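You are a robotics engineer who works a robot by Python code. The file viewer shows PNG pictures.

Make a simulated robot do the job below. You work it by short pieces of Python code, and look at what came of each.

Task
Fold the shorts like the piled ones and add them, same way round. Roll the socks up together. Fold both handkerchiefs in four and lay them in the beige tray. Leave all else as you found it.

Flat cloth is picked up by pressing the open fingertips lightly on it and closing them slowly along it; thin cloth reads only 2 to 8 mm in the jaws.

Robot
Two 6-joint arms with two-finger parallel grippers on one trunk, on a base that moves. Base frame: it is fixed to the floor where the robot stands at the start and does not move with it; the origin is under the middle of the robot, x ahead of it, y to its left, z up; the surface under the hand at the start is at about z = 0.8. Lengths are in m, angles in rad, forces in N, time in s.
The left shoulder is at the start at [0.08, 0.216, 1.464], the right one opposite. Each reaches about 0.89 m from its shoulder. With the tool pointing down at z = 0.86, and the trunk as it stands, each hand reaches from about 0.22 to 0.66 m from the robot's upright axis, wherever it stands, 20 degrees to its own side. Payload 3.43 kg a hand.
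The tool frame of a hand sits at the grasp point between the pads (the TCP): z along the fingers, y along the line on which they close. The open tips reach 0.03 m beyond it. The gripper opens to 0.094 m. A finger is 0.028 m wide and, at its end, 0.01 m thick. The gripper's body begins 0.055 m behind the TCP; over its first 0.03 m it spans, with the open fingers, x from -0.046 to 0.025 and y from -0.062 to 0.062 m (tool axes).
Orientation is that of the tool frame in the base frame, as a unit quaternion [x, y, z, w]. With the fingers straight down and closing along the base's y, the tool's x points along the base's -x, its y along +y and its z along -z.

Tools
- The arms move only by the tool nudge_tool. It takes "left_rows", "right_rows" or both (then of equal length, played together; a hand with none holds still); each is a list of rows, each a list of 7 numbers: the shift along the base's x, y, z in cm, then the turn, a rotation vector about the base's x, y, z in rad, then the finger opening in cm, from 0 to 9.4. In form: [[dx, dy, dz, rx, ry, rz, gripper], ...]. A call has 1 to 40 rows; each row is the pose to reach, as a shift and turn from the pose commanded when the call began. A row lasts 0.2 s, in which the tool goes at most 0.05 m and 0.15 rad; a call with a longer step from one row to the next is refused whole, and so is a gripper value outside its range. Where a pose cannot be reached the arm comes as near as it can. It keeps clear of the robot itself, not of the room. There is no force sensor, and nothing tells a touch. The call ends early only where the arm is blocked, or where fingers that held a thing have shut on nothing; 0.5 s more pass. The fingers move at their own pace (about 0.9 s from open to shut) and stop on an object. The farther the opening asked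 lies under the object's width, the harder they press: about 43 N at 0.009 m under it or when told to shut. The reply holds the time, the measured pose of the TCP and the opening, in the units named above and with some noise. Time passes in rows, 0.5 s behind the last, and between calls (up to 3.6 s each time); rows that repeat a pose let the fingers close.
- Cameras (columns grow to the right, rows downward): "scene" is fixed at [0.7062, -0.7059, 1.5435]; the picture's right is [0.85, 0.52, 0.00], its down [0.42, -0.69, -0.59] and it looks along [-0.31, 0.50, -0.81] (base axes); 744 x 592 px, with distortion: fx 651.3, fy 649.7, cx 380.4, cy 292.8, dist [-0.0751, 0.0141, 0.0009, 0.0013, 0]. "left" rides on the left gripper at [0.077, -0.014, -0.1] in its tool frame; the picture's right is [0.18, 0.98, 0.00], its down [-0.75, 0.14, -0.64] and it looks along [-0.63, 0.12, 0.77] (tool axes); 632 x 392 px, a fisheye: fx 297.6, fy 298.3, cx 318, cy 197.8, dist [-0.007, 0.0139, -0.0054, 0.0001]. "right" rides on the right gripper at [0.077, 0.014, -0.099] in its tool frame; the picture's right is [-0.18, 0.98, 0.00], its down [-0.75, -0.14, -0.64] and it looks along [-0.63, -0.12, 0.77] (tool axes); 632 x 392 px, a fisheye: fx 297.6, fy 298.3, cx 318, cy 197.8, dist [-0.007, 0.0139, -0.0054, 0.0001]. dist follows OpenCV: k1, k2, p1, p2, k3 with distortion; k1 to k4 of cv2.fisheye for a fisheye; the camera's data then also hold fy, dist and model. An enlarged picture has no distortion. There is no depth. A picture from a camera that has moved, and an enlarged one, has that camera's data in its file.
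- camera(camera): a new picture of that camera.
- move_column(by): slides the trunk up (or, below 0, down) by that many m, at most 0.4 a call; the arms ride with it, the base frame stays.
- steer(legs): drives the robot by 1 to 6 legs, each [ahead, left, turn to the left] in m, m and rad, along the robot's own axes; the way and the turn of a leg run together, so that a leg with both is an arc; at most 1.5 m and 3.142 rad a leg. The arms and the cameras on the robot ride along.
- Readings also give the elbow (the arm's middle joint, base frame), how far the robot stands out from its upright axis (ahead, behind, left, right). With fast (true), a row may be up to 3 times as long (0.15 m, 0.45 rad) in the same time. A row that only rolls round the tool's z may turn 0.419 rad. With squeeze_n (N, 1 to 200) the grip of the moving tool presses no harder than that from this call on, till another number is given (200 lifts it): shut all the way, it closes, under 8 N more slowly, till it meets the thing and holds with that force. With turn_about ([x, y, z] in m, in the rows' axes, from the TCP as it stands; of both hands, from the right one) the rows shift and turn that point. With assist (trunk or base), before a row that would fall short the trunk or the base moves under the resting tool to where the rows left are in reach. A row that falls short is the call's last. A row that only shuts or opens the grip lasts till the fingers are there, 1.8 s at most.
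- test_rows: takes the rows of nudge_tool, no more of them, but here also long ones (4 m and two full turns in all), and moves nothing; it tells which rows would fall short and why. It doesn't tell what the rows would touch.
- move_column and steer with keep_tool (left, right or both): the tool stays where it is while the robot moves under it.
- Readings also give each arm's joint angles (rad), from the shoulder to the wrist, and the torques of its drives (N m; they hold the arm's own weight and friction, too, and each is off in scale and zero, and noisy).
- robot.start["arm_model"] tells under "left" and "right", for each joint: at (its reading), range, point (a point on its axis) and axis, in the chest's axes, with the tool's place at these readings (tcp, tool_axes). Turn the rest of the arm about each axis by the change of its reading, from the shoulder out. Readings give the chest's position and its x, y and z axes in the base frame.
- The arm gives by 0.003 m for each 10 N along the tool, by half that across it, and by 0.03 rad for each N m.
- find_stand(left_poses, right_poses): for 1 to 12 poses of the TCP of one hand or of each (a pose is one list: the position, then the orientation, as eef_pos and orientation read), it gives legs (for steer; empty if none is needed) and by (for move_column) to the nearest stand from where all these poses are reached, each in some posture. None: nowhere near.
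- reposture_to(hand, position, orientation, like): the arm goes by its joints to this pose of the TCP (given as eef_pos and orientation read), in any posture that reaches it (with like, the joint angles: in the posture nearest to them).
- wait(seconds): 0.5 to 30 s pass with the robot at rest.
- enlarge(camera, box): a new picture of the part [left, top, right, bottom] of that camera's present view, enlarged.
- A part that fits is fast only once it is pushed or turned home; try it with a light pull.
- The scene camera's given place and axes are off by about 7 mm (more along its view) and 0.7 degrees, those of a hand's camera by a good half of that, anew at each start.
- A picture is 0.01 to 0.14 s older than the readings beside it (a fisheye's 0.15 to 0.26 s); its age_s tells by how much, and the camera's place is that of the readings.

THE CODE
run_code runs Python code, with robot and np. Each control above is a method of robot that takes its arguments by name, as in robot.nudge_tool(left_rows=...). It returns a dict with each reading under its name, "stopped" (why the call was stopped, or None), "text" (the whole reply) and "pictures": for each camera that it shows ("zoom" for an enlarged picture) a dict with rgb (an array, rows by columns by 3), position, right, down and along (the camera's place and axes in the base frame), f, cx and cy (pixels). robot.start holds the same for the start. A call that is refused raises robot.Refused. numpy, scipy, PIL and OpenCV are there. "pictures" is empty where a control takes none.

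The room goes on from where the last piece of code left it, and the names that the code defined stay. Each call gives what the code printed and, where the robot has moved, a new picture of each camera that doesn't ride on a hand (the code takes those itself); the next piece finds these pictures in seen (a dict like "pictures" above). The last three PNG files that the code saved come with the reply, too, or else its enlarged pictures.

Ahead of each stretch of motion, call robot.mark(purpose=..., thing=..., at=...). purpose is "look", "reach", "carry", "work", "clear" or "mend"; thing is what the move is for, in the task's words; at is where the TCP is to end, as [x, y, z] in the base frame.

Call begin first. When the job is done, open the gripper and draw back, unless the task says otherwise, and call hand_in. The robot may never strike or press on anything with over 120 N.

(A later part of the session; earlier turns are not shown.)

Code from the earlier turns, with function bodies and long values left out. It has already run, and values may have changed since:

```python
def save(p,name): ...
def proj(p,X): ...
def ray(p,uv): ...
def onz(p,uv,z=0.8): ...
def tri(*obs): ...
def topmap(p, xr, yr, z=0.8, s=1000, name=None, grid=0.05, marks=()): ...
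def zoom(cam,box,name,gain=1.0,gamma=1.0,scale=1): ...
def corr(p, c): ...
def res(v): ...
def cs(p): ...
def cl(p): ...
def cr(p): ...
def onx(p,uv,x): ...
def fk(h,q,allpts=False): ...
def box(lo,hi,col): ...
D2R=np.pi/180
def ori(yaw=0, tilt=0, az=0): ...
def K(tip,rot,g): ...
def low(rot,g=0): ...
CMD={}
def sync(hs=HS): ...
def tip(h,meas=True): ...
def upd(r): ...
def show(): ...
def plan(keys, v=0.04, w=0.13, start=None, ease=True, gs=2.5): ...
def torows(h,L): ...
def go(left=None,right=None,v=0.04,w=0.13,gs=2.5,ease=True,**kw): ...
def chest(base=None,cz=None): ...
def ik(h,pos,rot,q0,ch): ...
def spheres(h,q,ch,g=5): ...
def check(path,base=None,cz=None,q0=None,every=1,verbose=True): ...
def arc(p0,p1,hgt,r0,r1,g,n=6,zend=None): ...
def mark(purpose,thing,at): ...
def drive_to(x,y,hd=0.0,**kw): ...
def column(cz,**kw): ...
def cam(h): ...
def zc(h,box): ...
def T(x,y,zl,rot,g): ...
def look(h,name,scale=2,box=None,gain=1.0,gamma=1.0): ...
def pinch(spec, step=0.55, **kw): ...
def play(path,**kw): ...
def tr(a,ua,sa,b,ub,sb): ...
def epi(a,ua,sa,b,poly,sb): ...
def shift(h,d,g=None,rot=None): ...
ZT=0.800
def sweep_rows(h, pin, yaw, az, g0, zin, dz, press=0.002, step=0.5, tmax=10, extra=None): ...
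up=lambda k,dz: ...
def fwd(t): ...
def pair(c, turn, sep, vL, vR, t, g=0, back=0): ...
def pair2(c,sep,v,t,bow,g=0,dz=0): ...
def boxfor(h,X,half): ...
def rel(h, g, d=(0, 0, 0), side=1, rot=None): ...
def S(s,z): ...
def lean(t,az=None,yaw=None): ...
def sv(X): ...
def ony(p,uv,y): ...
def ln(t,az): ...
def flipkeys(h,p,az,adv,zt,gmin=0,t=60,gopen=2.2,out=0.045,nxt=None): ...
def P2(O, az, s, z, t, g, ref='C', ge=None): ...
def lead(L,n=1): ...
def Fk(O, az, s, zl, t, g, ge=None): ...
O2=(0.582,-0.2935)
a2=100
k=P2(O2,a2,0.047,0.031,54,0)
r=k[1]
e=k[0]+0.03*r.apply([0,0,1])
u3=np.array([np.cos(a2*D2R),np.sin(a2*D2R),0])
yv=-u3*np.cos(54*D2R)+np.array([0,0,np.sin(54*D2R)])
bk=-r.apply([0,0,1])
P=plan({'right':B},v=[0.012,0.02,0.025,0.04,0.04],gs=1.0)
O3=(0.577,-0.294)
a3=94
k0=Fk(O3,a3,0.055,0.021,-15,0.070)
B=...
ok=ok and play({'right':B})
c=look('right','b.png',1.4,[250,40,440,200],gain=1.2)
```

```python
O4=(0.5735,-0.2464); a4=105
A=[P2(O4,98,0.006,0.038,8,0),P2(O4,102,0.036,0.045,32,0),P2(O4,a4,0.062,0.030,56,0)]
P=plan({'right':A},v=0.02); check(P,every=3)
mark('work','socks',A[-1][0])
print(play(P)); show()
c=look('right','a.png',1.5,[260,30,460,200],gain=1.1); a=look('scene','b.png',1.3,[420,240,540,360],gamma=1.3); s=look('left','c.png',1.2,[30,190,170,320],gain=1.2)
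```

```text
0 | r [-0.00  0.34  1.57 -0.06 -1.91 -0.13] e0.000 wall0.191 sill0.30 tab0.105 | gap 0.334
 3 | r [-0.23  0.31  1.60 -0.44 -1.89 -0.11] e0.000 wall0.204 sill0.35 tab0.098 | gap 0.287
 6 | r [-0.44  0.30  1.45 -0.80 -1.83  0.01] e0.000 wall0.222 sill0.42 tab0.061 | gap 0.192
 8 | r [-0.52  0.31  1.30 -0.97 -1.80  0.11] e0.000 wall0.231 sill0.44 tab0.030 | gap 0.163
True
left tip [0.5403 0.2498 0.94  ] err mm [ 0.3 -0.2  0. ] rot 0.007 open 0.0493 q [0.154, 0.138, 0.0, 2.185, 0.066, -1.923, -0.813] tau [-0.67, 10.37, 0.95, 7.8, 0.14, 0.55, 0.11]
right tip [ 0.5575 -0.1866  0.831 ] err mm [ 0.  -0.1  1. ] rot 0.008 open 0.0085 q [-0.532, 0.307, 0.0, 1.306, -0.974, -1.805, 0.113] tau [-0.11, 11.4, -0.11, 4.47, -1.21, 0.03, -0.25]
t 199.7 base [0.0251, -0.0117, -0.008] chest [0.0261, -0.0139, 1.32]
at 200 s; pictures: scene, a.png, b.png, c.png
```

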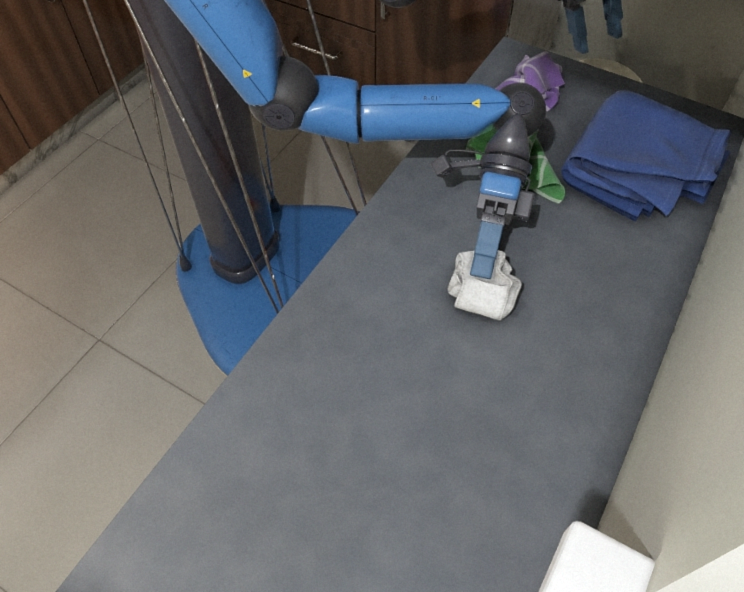

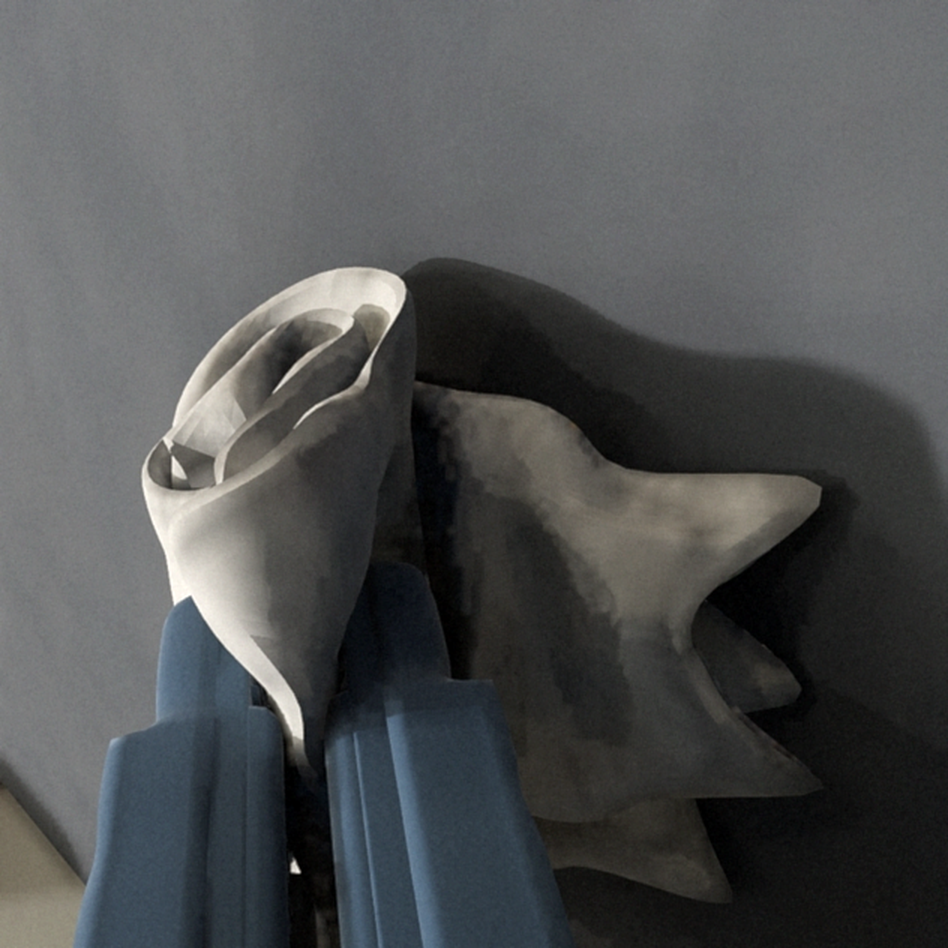

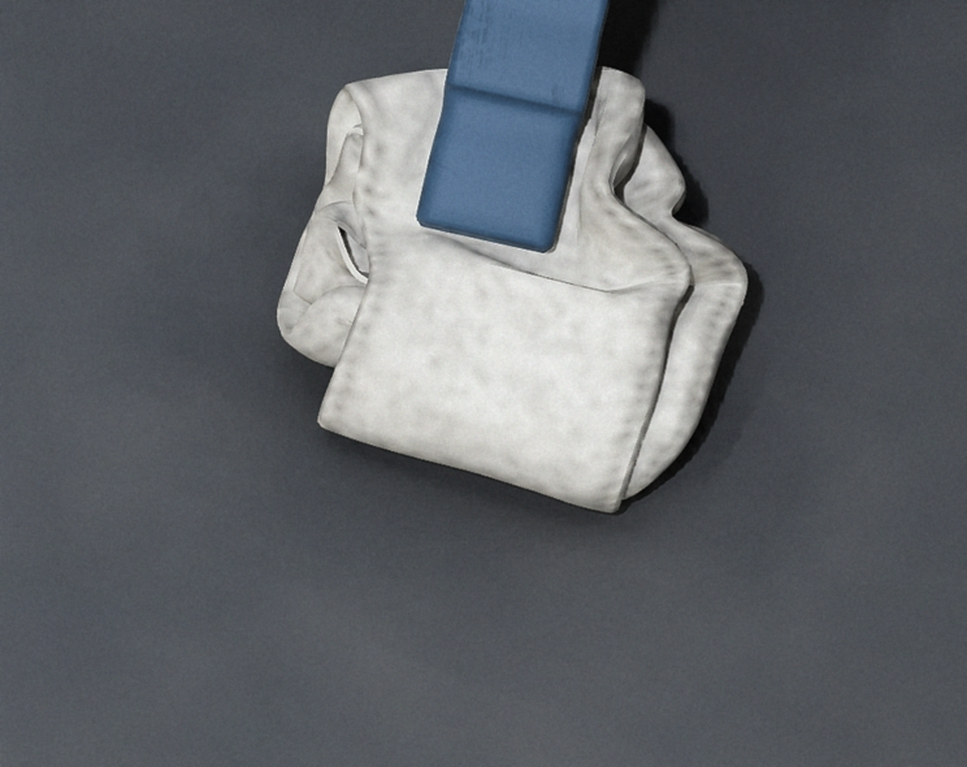

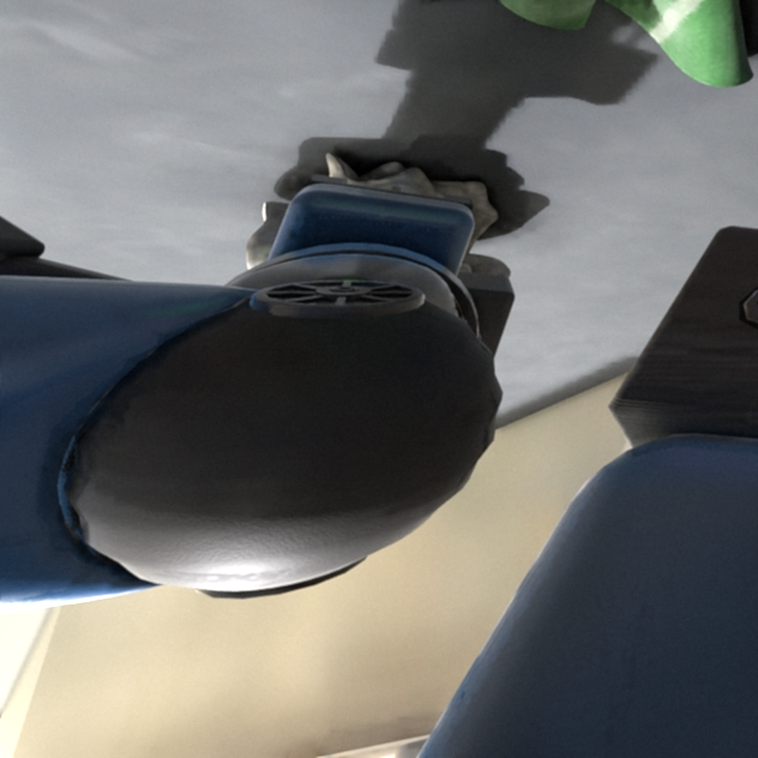

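```python
r=CMD['right'][1]; e=tip('right',False)
u3=np.array([np.cos(a4*D2R),np.sin(a4*D2R),0]); yv=-u3*np.cos(56*D2R)+np.array([0,0,np.sin(56*D2R)]); bk=-r.apply([0,0,1])
B=[K(e+yv*0.007,r,2.2),K(e+yv*0.007+bk*0.036,r,2.4),K((0.550,-0.172,0.882),fwd(7)*ln(28,a4),4.5),K((0.560,-0.200,0.874),fwd(7)*ln(-4,a4),6.6)]
P=plan({'right':B},v=[0.02,0.025,0.04,0.04],gs=1.0); check(P,every=4)
mark('work','socks',B[-1][0])
print(play(P)); show()
c=look('right','a.png',1.5,[230,10,480,200],gain=1.0); a=look('scene','b.png',1.2,[420,235,545,345],gamma=1.3); s=look('left','c.png',1.3,[45,205,125,285],gain=1.1)
```

```text
0 | r [-0.52  0.31  1.30 -0.97 -1.80  0.11] e0.000 wall0.231 sill0.43 tab0.031 | gap 0.164
 4 | r [-0.55  0.31  1.46 -0.91 -1.90  0.04] e0.000 wall0.239 sill0.43 tab0.073 | gap 0.140
 8 | r [-0.33  0.25  1.82 -0.44 -1.94 -0.10] e0.000 wall0.237 sill0.39 tab0.137 | gap 0.252
12 | r [-0.04  0.29  1.80  0.07 -1.98 -0.21] e0.000 wall0.216 sill0.32 tab0.150 | gap 0.327
True
left tip [0.5403 0.2498 0.9399] err mm [ 0.3 -0.2 -0.1] rot 0.007 open 0.0493 q [0.154, 0.138, 0.0, 2.185, 0.066, -1.923, -0.813] tau [-0.73, 10.39, 1.12, 7.58, 0.05, 0.49, 0.14]
right tip [ 0.5601 -0.2008  0.8741] err mm [ 0.1 -0.8  0.1] rot 0.003 open 0.0668 q [-0.042, 0.286, 0.0, 1.803, 0.066, -1.981, -0.204] tau [-0.08, 10.87, -0.23, 4.67, -0.05, 0.31, -0.13]
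t 203.1 base [0.0251, -0.0117, -0.008] chest [0.0261, -0.0138, 1.32]
at 203 s; pictures: scene, a.png, b.png, c.png
```

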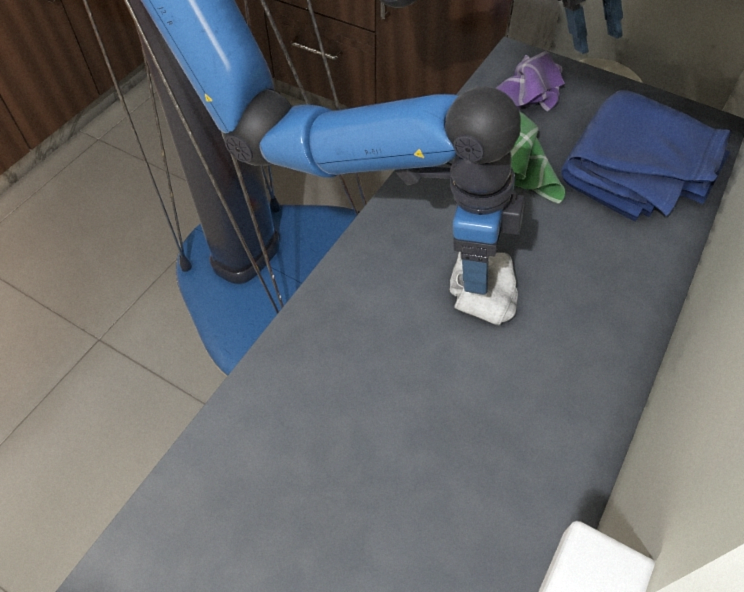

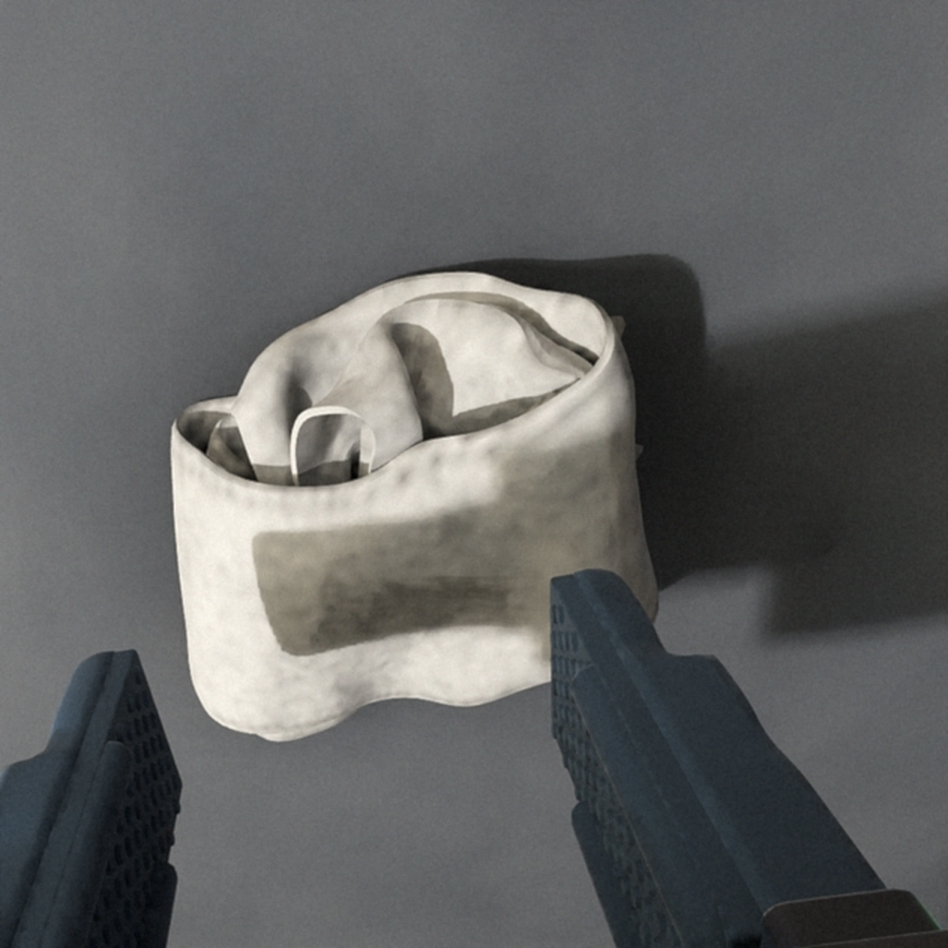

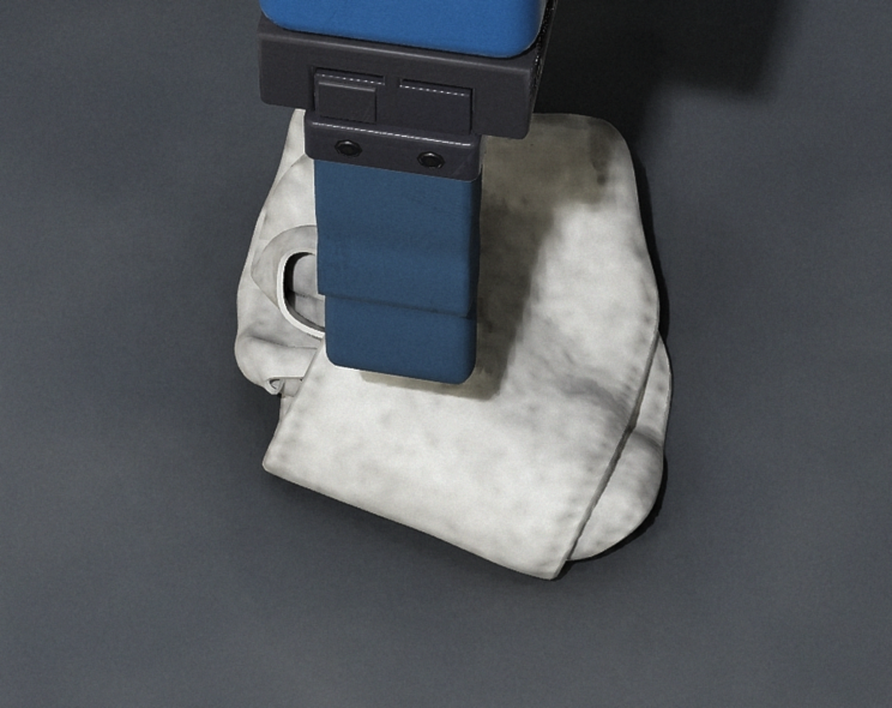

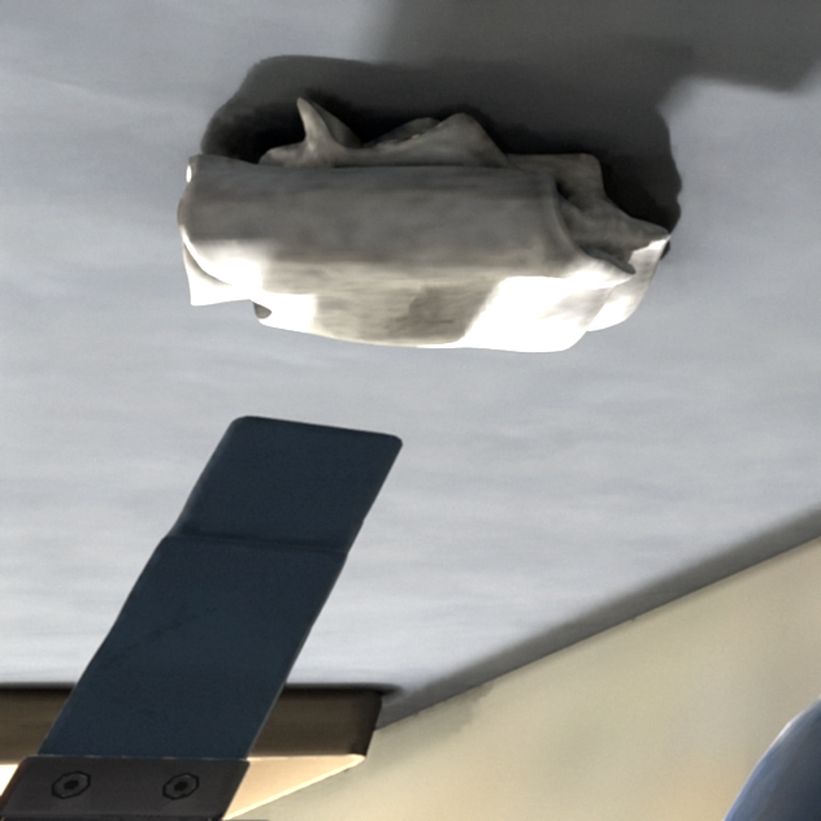

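```python
print('near hinge',tr(c,(175,425),1.5,a,(265,467),1.2))
print('mouth',tr(c,(325,410),1.5,a,(280,285),1.2))
print('front near',tr(c,(612,330),1.5,s,(190,165),1.3))
for n,uv,z in [('far hinge',(555,577),0.812),('far front',(615,125),0.82),('heel',(668,420),0.815),('near bulge',(238,330),0.815)]:
    print(n,onz(a,np.array(uv)/1.2,z).round(3))
for uv in [(400,347),(550,350),(300,335)]:
    print([ony(s,np.array(uv)/1.3,y).round(3) for y in(-0.17,-0.20)])
topmap(cam('right'),(0.48,0.66),(-0.27,-0.08),0.822,5000,'c.png',0.01);
```

```text
near hinge (array([ 0.5421, -0.2262,  0.8066]), np.float64(0.001))
mouth (array([ 0.5286, -0.198 ,  0.8299]), np.float64(0.0011))
front near (array([ 0.5121, -0.1477,  0.8215]), np.float64(0.0015))
far hinge [ 0.609 -0.222  0.812]
far front [ 0.571 -0.112  0.82 ]
heel [ 0.613 -0.176  0.815]
near bulge [ 0.523 -0.202  0.815]
[array([ 0.562, -0.17 ,  0.846]), array([ 0.571, -0.2  ,  0.834])]
[array([ 0.592, -0.17 ,  0.841]), array([ 0.603, -0.2  ,  0.828])]
[array([ 0.544, -0.17 ,  0.847]), array([ 0.551, -0.2  ,  0.835])]
at 203 s; pictures: c.png
```

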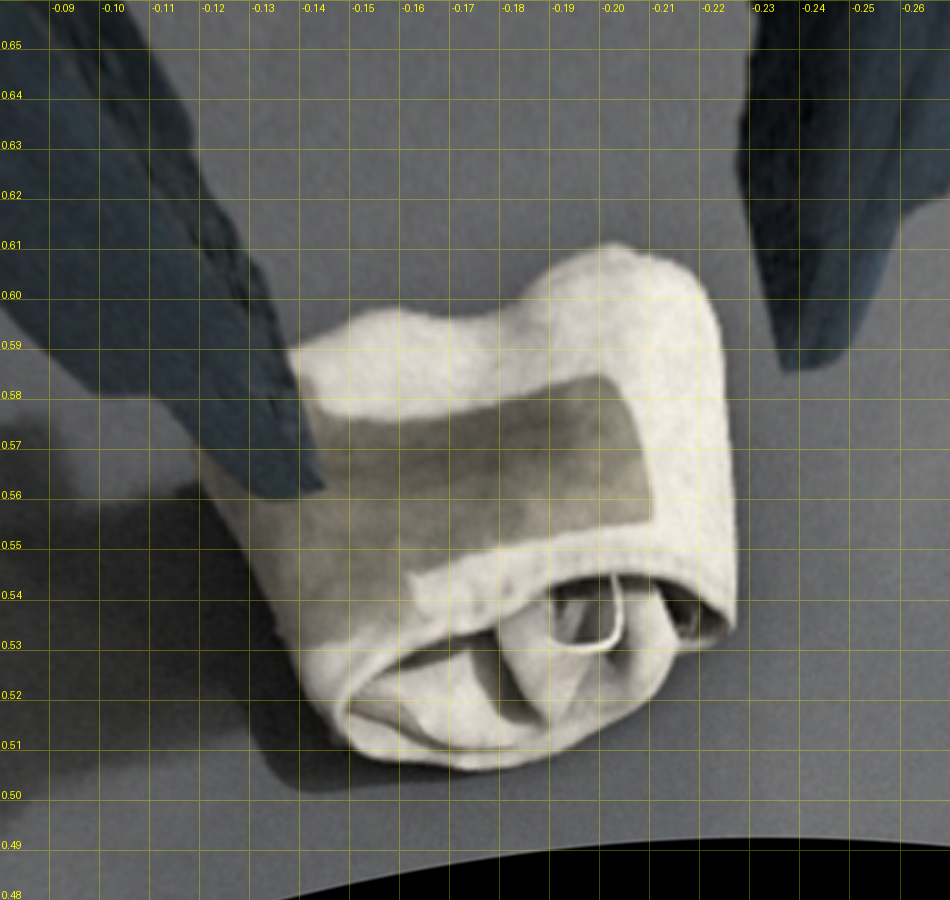

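```python
def stroke(C,az,z=0.029,L=0.115,back=0.030,g=0.015,az1=None,ft=0):
    az1=az if az1 is None else az1; am=(az+az1)/2
    def k(s,zz,a):
        uu=np.array([np.cos(((az+a)/2 if s>0 else az)*D2R),np.sin(((az+a)/2 if s>0 else az)*D2R)])
        return K((*(np.array(C)+uu*s),ZT+zz),fwd(ft+max(0,zz-0.045)*250)*ln(0,a),g*100)
    return [k(-back-0.008,z+0.020,az),k(-back,z-0.002,az),k(-back+0.03,z,az),k(-back+L-0.02,z,az1),k(-back+L,z-0.001,az1),k(-back+L+0.002,z+0.028,az1)]
A=stroke((0.567,-0.197),104,az1=108)
A.append(K((0.553,-0.165,0.872),fwd(8)*ln(0,110),1.5))
P=plan({'right':A},v=[0.035,0.02,0.022,0.025,0.02,0.025,0.035]); check(P,every=4)
mark('work','socks',A[-2][0])
print(play(P)); show()
c=look('right','a.png',2,gain=1.0); a=look('scene','b.png',1.2,[410,190,560,335],gamma=1.3); s=look('left','c.png',1.3,[40,170,150,285],gain=1.1)
```

```text
0 | r [-0.01  0.31  1.75  0.05 -1.98 -0.23] e0.000 wall0.206 sill0.31 tab0.143 | gap 0.332
 4 | r [-0.07  0.34  1.58 -0.00 -1.92 -0.18] e0.000 wall0.196 sill0.33 tab0.107 | gap 0.324
 8 | r [-0.26  0.30  1.64 -0.00 -1.93 -0.06] e0.000 wall0.222 sill0.41 tab0.108 | gap 0.262
11 | r [-0.16  0.26  1.83 -0.02 -1.95 -0.21] e0.000 wall0.228 sill0.36 tab0.147 | gap 0.302
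True
left tip [0.5404 0.2495 0.94  ] err mm [ 0.4 -0.5  0. ] rot 0.007 open 0.0493 q [0.155, 0.138, 0.0, 2.185, 0.066, -1.923, -0.813] tau [-1.16, 10.35, 1.33, 7.74, -0.04, 0.47, 0.08]
right tip [ 0.5527 -0.1658  0.8723] err mm [-0.3 -0.8  0.3] rot 0.001 open 0.0149 q [-0.164, 0.253, 0.0, 1.841, -0.024, -1.953, -0.204] tau [-0.33, 10.6, -0.19, 4.31, -0.14, 0.42, -0.15]
t 206.0 base [0.0251, -0.0118, -0.008] chest [0.0262, -0.0143, 1.32]
at 206 s; pictures: scene, a.png, b.png, c.png
```

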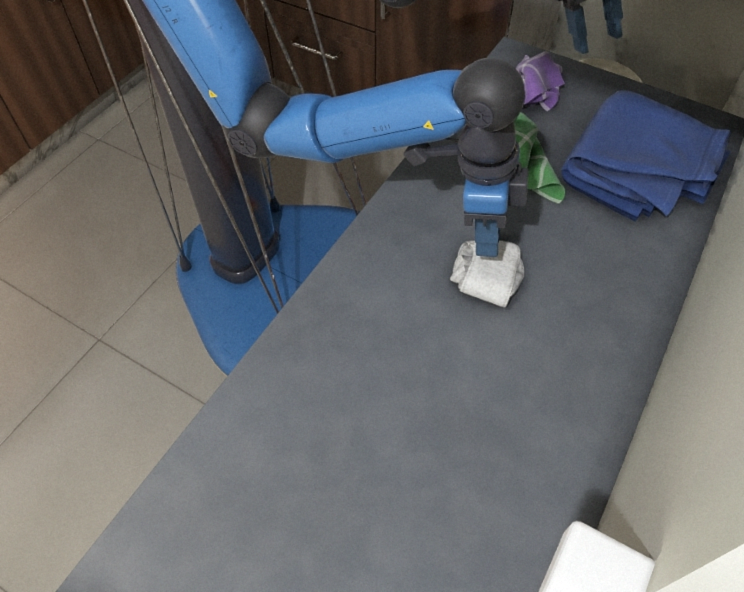

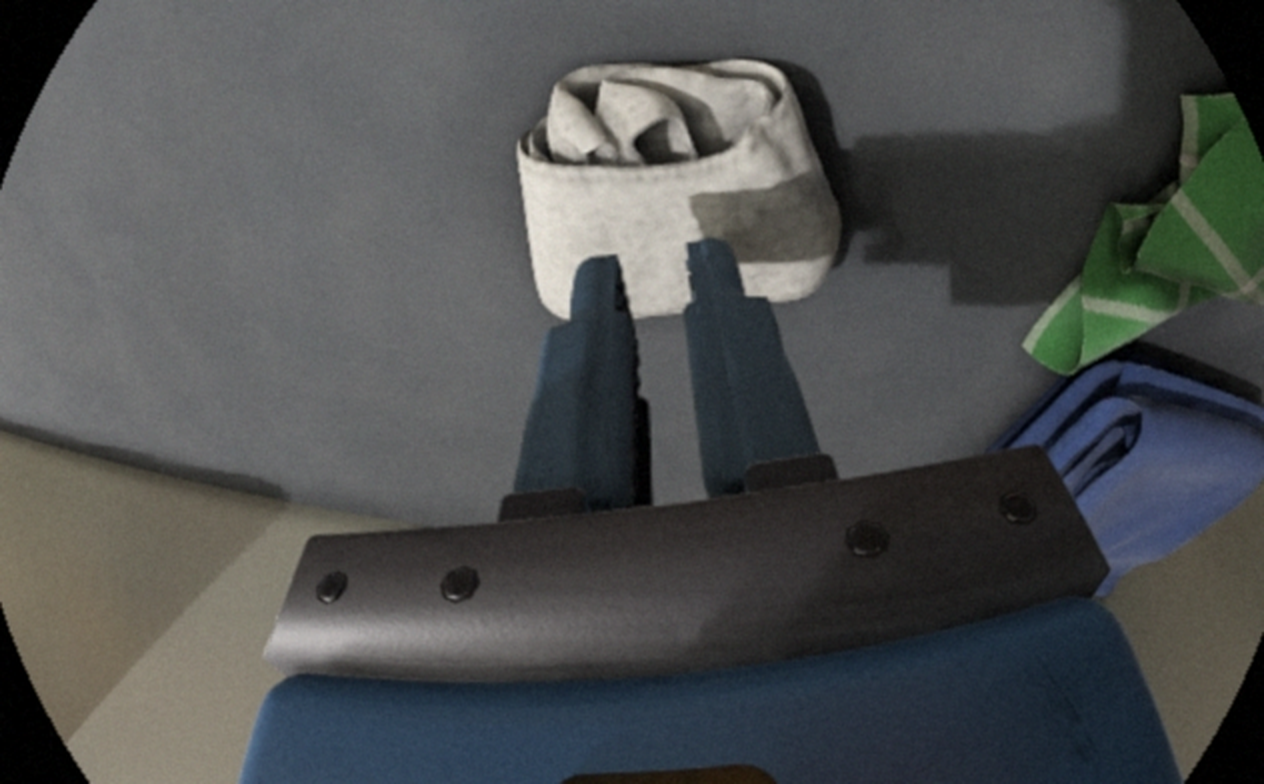

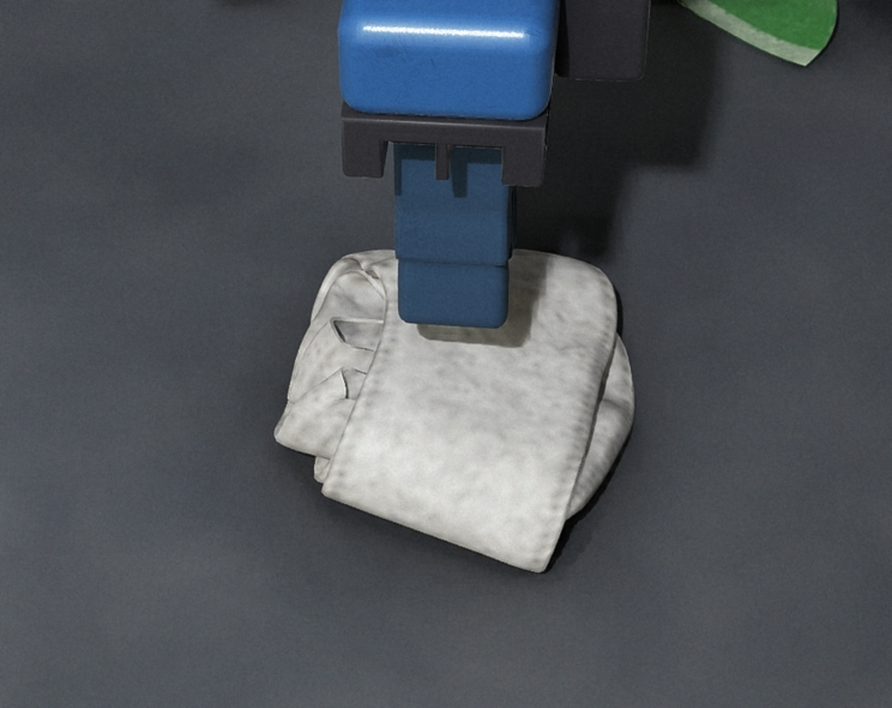

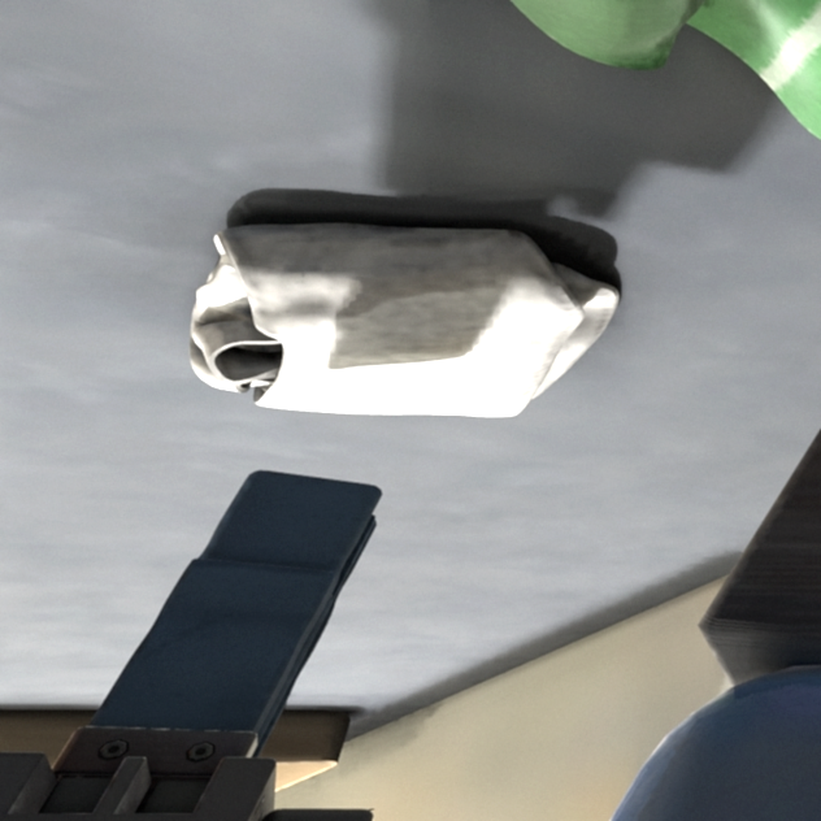

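```python
c=look('right','a.png',1.6,[245,15,435,165],gain=1.1); a=look('scene','b.png',1.3,[440,230,535,315],gamma=1.3)
topmap(cam('right'),(0.47,0.65),(-0.24,-0.05),0.820,5000,'c.png',0.01);
```

```text
at 206 s; pictures: a.png, b.png, c.png
```

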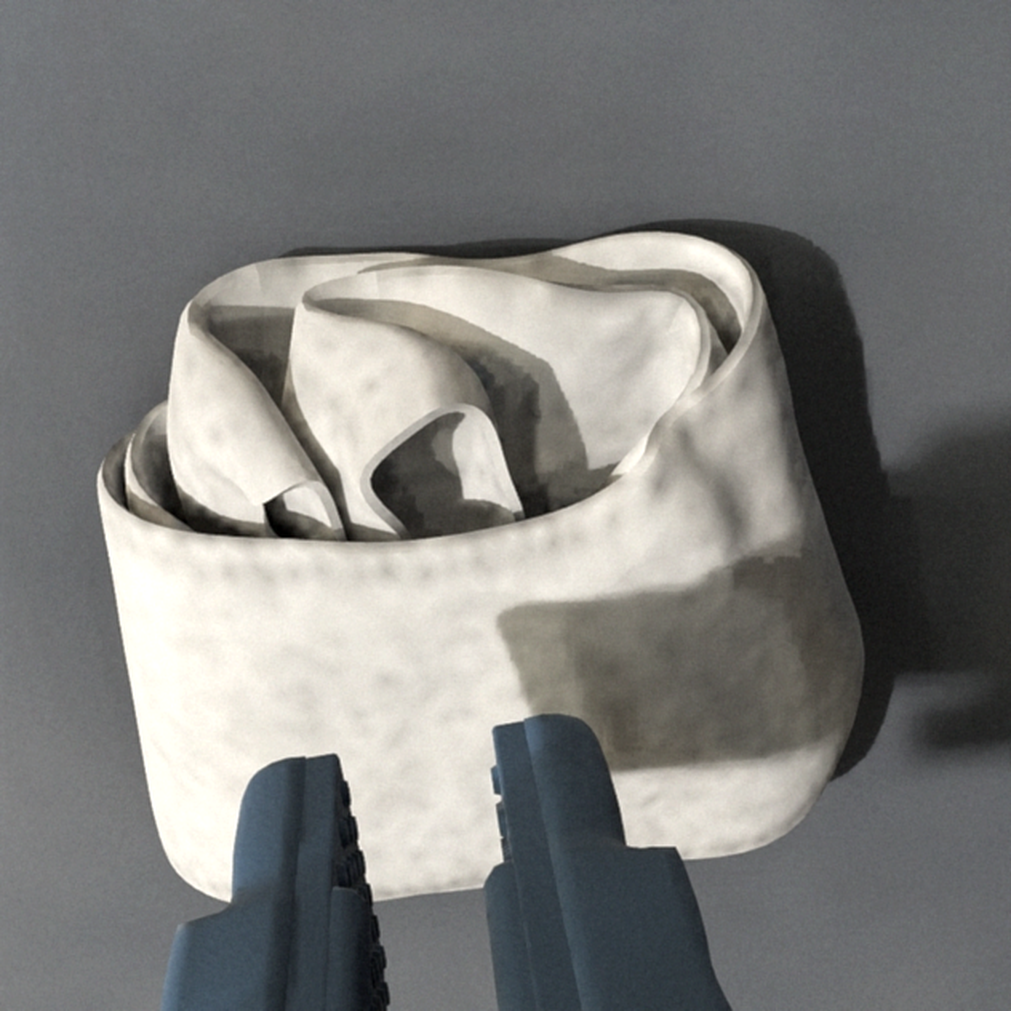

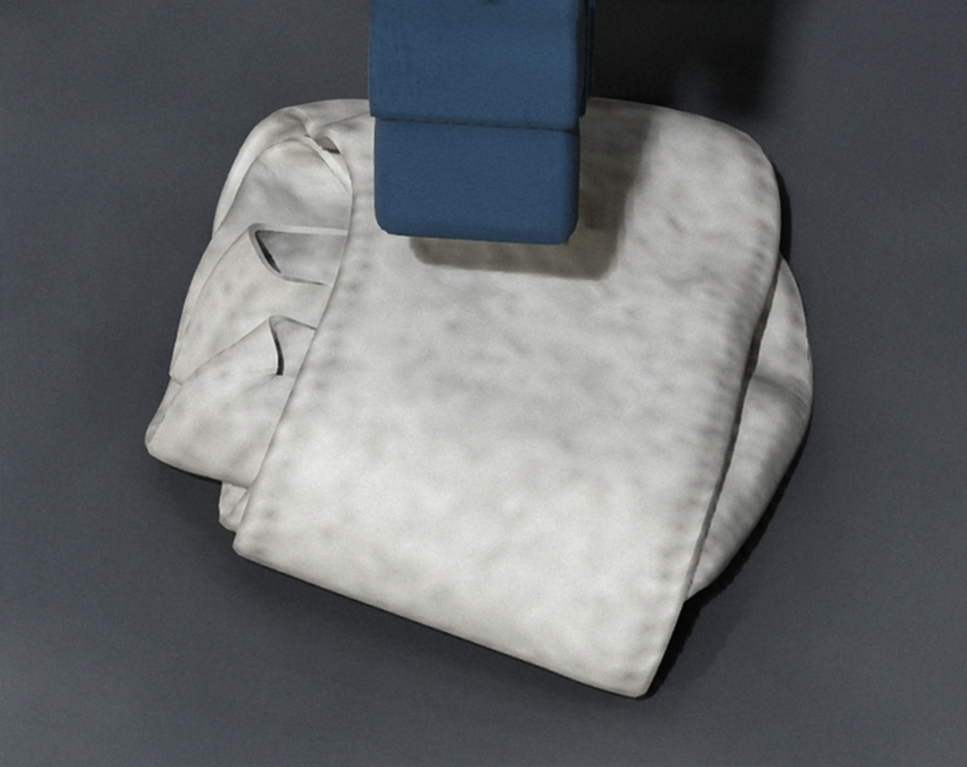

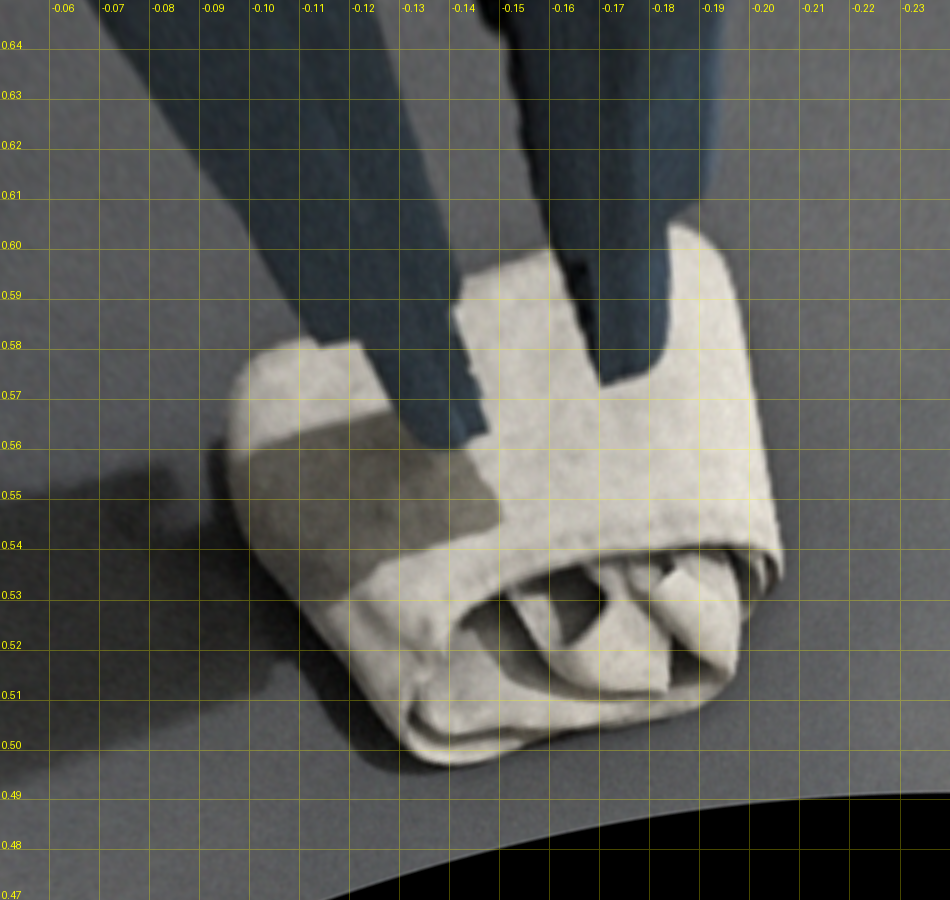

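```python
O5=(0.538,-0.111); a5=120
def Rk(O,az,s,zl,t,g,ge=None):  # rear finger still, its lowest corner at zl
    return P2(O,az,s,zl+0.01*np.sin(max(0,-t)*D2R),t,g,'R',ge)
k0=Rk(O5,a5,-0.029,0.0175,10,0.047)
B=[Rk(O5,a5,-0.029,zl,t,g,ge) for t,g,ge,zl in [(11.5,0.041,None,0.0175),(13,0.035,None,0.0175),(14,0.029,None,0.0175),(13,0.023,None,0.0175),(11,0.017,None,0.0175),(9,0,0.009,0.0175),(7,0,0.009,0.0175)]]
kk=up(k0,0.04); kk=(kk[0],fwd(4)*kk[1],kk[2])
P=plan({'right':[kk,k0]},v=[0.035,0.02]); check(P,every=3)
mark('reach','socks',k0[0])
ok=play(P)
c=look('right','a.png',1.5,gain=1.1); show()
mark('work','socks',B[-1][0])
ok=ok and play({'right':B}); show()
c=look('right','b.png',1.4,[220,20,420,190],gain=1.2); s=look('left','c.png',1.3,[40,170,150,285],gain=1.1)
```

```text
0 | r [-0.23  0.26  1.82 -0.08 -1.95 -0.21] e0.000 wall0.232 sill0.39 tab0.142 | gap 0.278
 3 | r [-0.35  0.26  1.67 -0.19 -1.88 -0.24] e0.000 wall0.236 sill0.43 tab0.096 | gap 0.236
 4 | r [-0.35  0.26  1.63 -0.18 -1.86 -0.24] e0.000 wall0.234 sill0.43 tab0.084 | gap 0.236
left tip [0.5402 0.2497 0.94  ] err mm [ 0.2 -0.3  0. ] rot 0.007 open 0.0493 q [0.154, 0.138, 0.0, 2.185, 0.066, -1.923, -0.813] tau [-1.0, 10.2, 0.8, 7.54, 0.05, 0.5, 0.08]
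right tip [ 0.541  -0.1167  0.8137] err mm [ 0.  -0.7  0.3] rot 0.004 open 0.0475 q [-0.351, 0.262, 0.0, 1.634, -0.178, -1.857, -0.237] tau [0.12, 10.78, -0.21, 4.83, -0.2, 0.2, -0.16]
t 207.6 base [0.0251, -0.0117, -0.008] chest [0.026, -0.0141, 1.32]
left tip [0.5403 0.2497 0.9399] err mm [ 0.3 -0.3 -0.1] rot 0.007 open 0.0493 q [0.154, 0.138, 0.0, 2.185, 0.066, -1.923, -0.813] tau [-0.98, 10.4, 1.06, 7.43, 0.1, 0.48, 0.11]
right tip [ 0.5505 -0.1324  0.8179] err mm [ 0.2 -0.2  1. ] rot 0.003 open 0.005 q [-0.286, 0.281, 0.0, 1.623, -0.127, -1.869, -0.288] tau [0.1, 11.25, -0.23, 4.38, -0.16, 0.02, -0.14]
t 209.2 base [0.0251, -0.0117, -0.008] chest [0.0261, -0.014, 1.32]
at 209 s; pictures: scene, a.png, b.png, c.png
```

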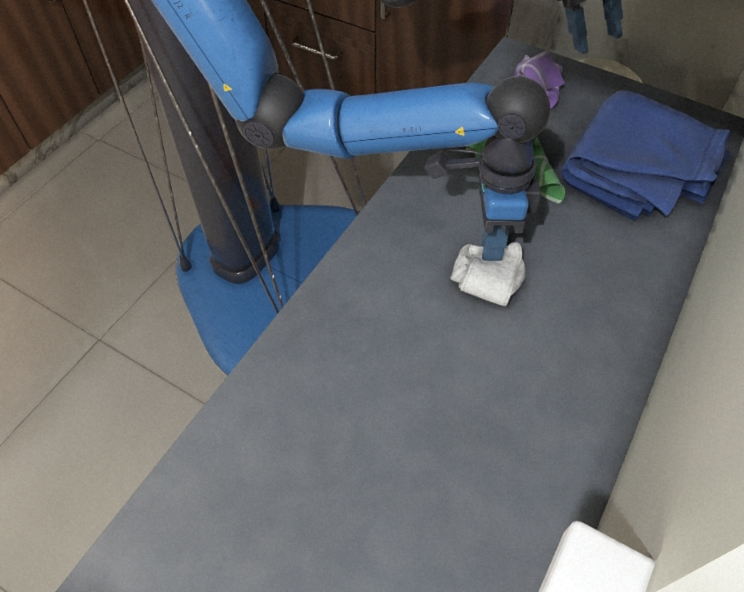

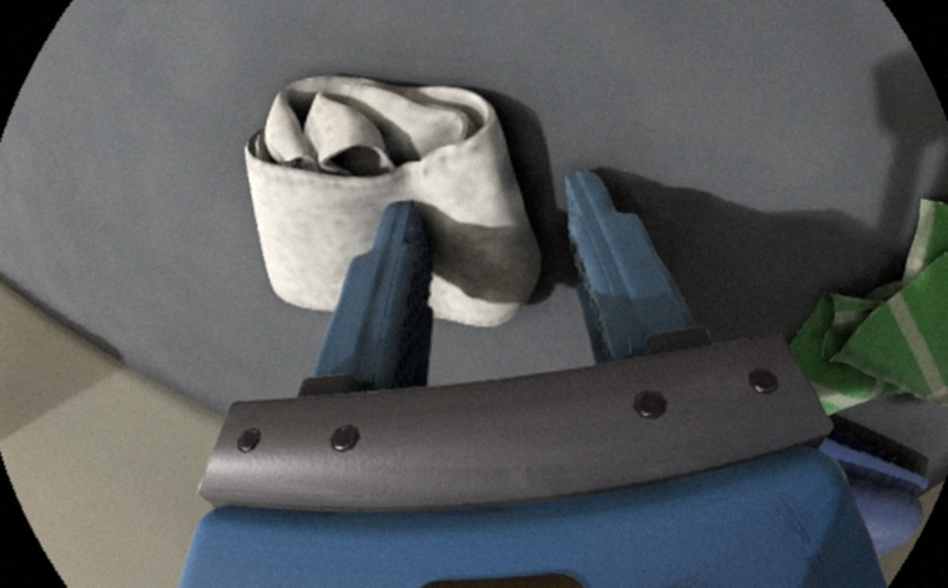

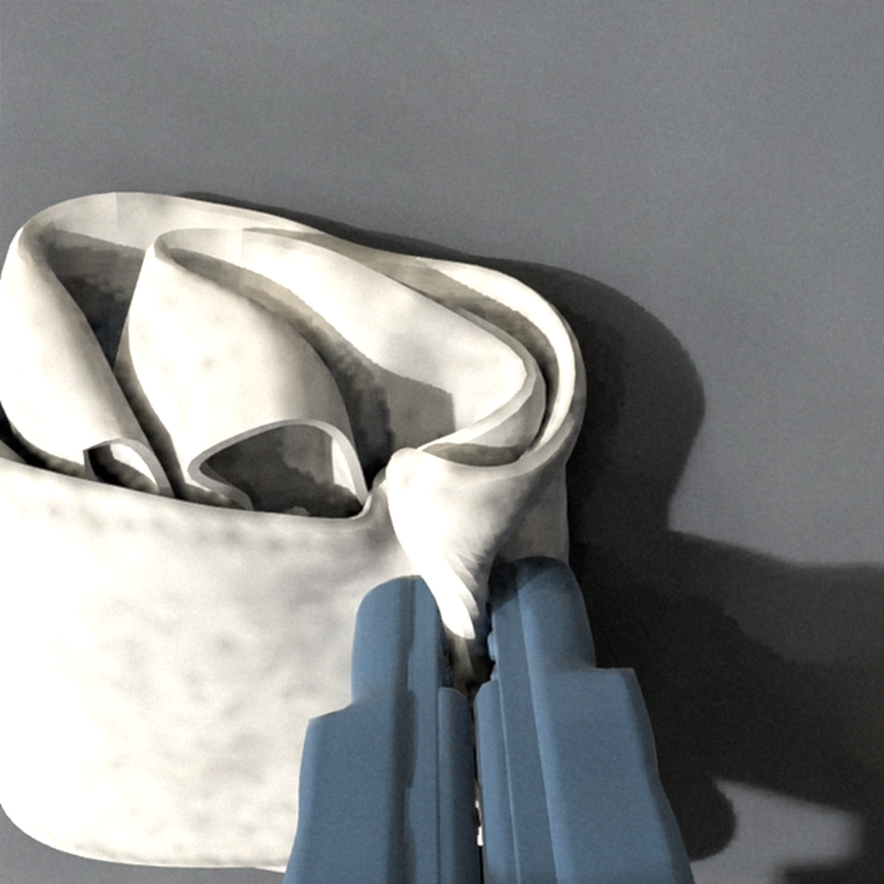

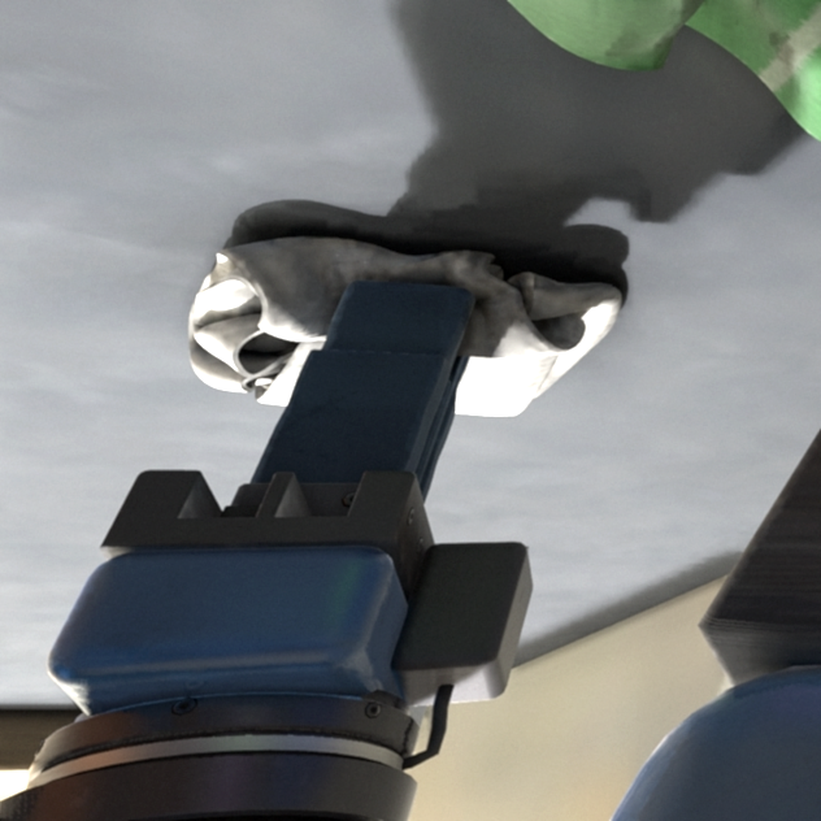

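```python
O6=(0.5505,-0.1324); a6=109
def Q(s,z,t,a,g=0): 
    return K((O6[0]+s*np.cos(a6*D2R),O6[1]+s*np.sin(a6*D2R),ZT+z),ln(t,a),g*100)
A=[Q(-0.008,0.027,3,118),Q(-0.055,0.029,-18,110)]
P=plan({'right':A},v=0.015); check(P,every=3)
mark('work','socks',A[-1][0])
print(play(P)); show()
c=look('right','a.png',1.5,[220,20,480,210],gain=1.1); a=look('scene','b.png',1.2,[420,225,550,350],gamma=1.3); s=look('left','c.png',1.3,[40,180,140,285],gain=1.1)
```

```text
0 | r [-0.25  0.30  1.62 -0.09 -1.90 -0.29] e0.000 wall0.219 sill0.40 tab0.098 | gap 0.277
 3 | r [-0.06  0.36  1.54  0.18 -1.95 -0.29] e0.000 wall0.195 sill0.33 tab0.099 | gap 0.326
 5 | r [ 0.04  0.40  1.45  0.31 -1.96 -0.30] e0.000 wall0.179 sill0.28 tab0.091 | gap 0.346
True
left tip [0.5403 0.2497 0.9399] err mm [ 0.3 -0.3 -0.1] rot 0.007 open 0.0493 q [0.154, 0.138, 0.0, 2.185, 0.066, -1.923, -0.813] tau [-1.14, 10.61, 1.24, 7.84, 0.05, 0.52, 0.12]
right tip [ 0.5681 -0.185   0.829 ] err mm [-0.3 -0.6 -0. ] rot 0.002 open 0.0046 q [0.038, 0.398, 0.0, 1.454, 0.312, -1.96, -0.291] tau [0.56, 12.89, -0.05, 4.66, 0.43, -0.09, -0.14]
t 210.9 base [0.0251, -0.0117, -0.008] chest [0.0261, -0.014, 1.32]
at 211 s; pictures: scene, a.png, b.png, c.png
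```

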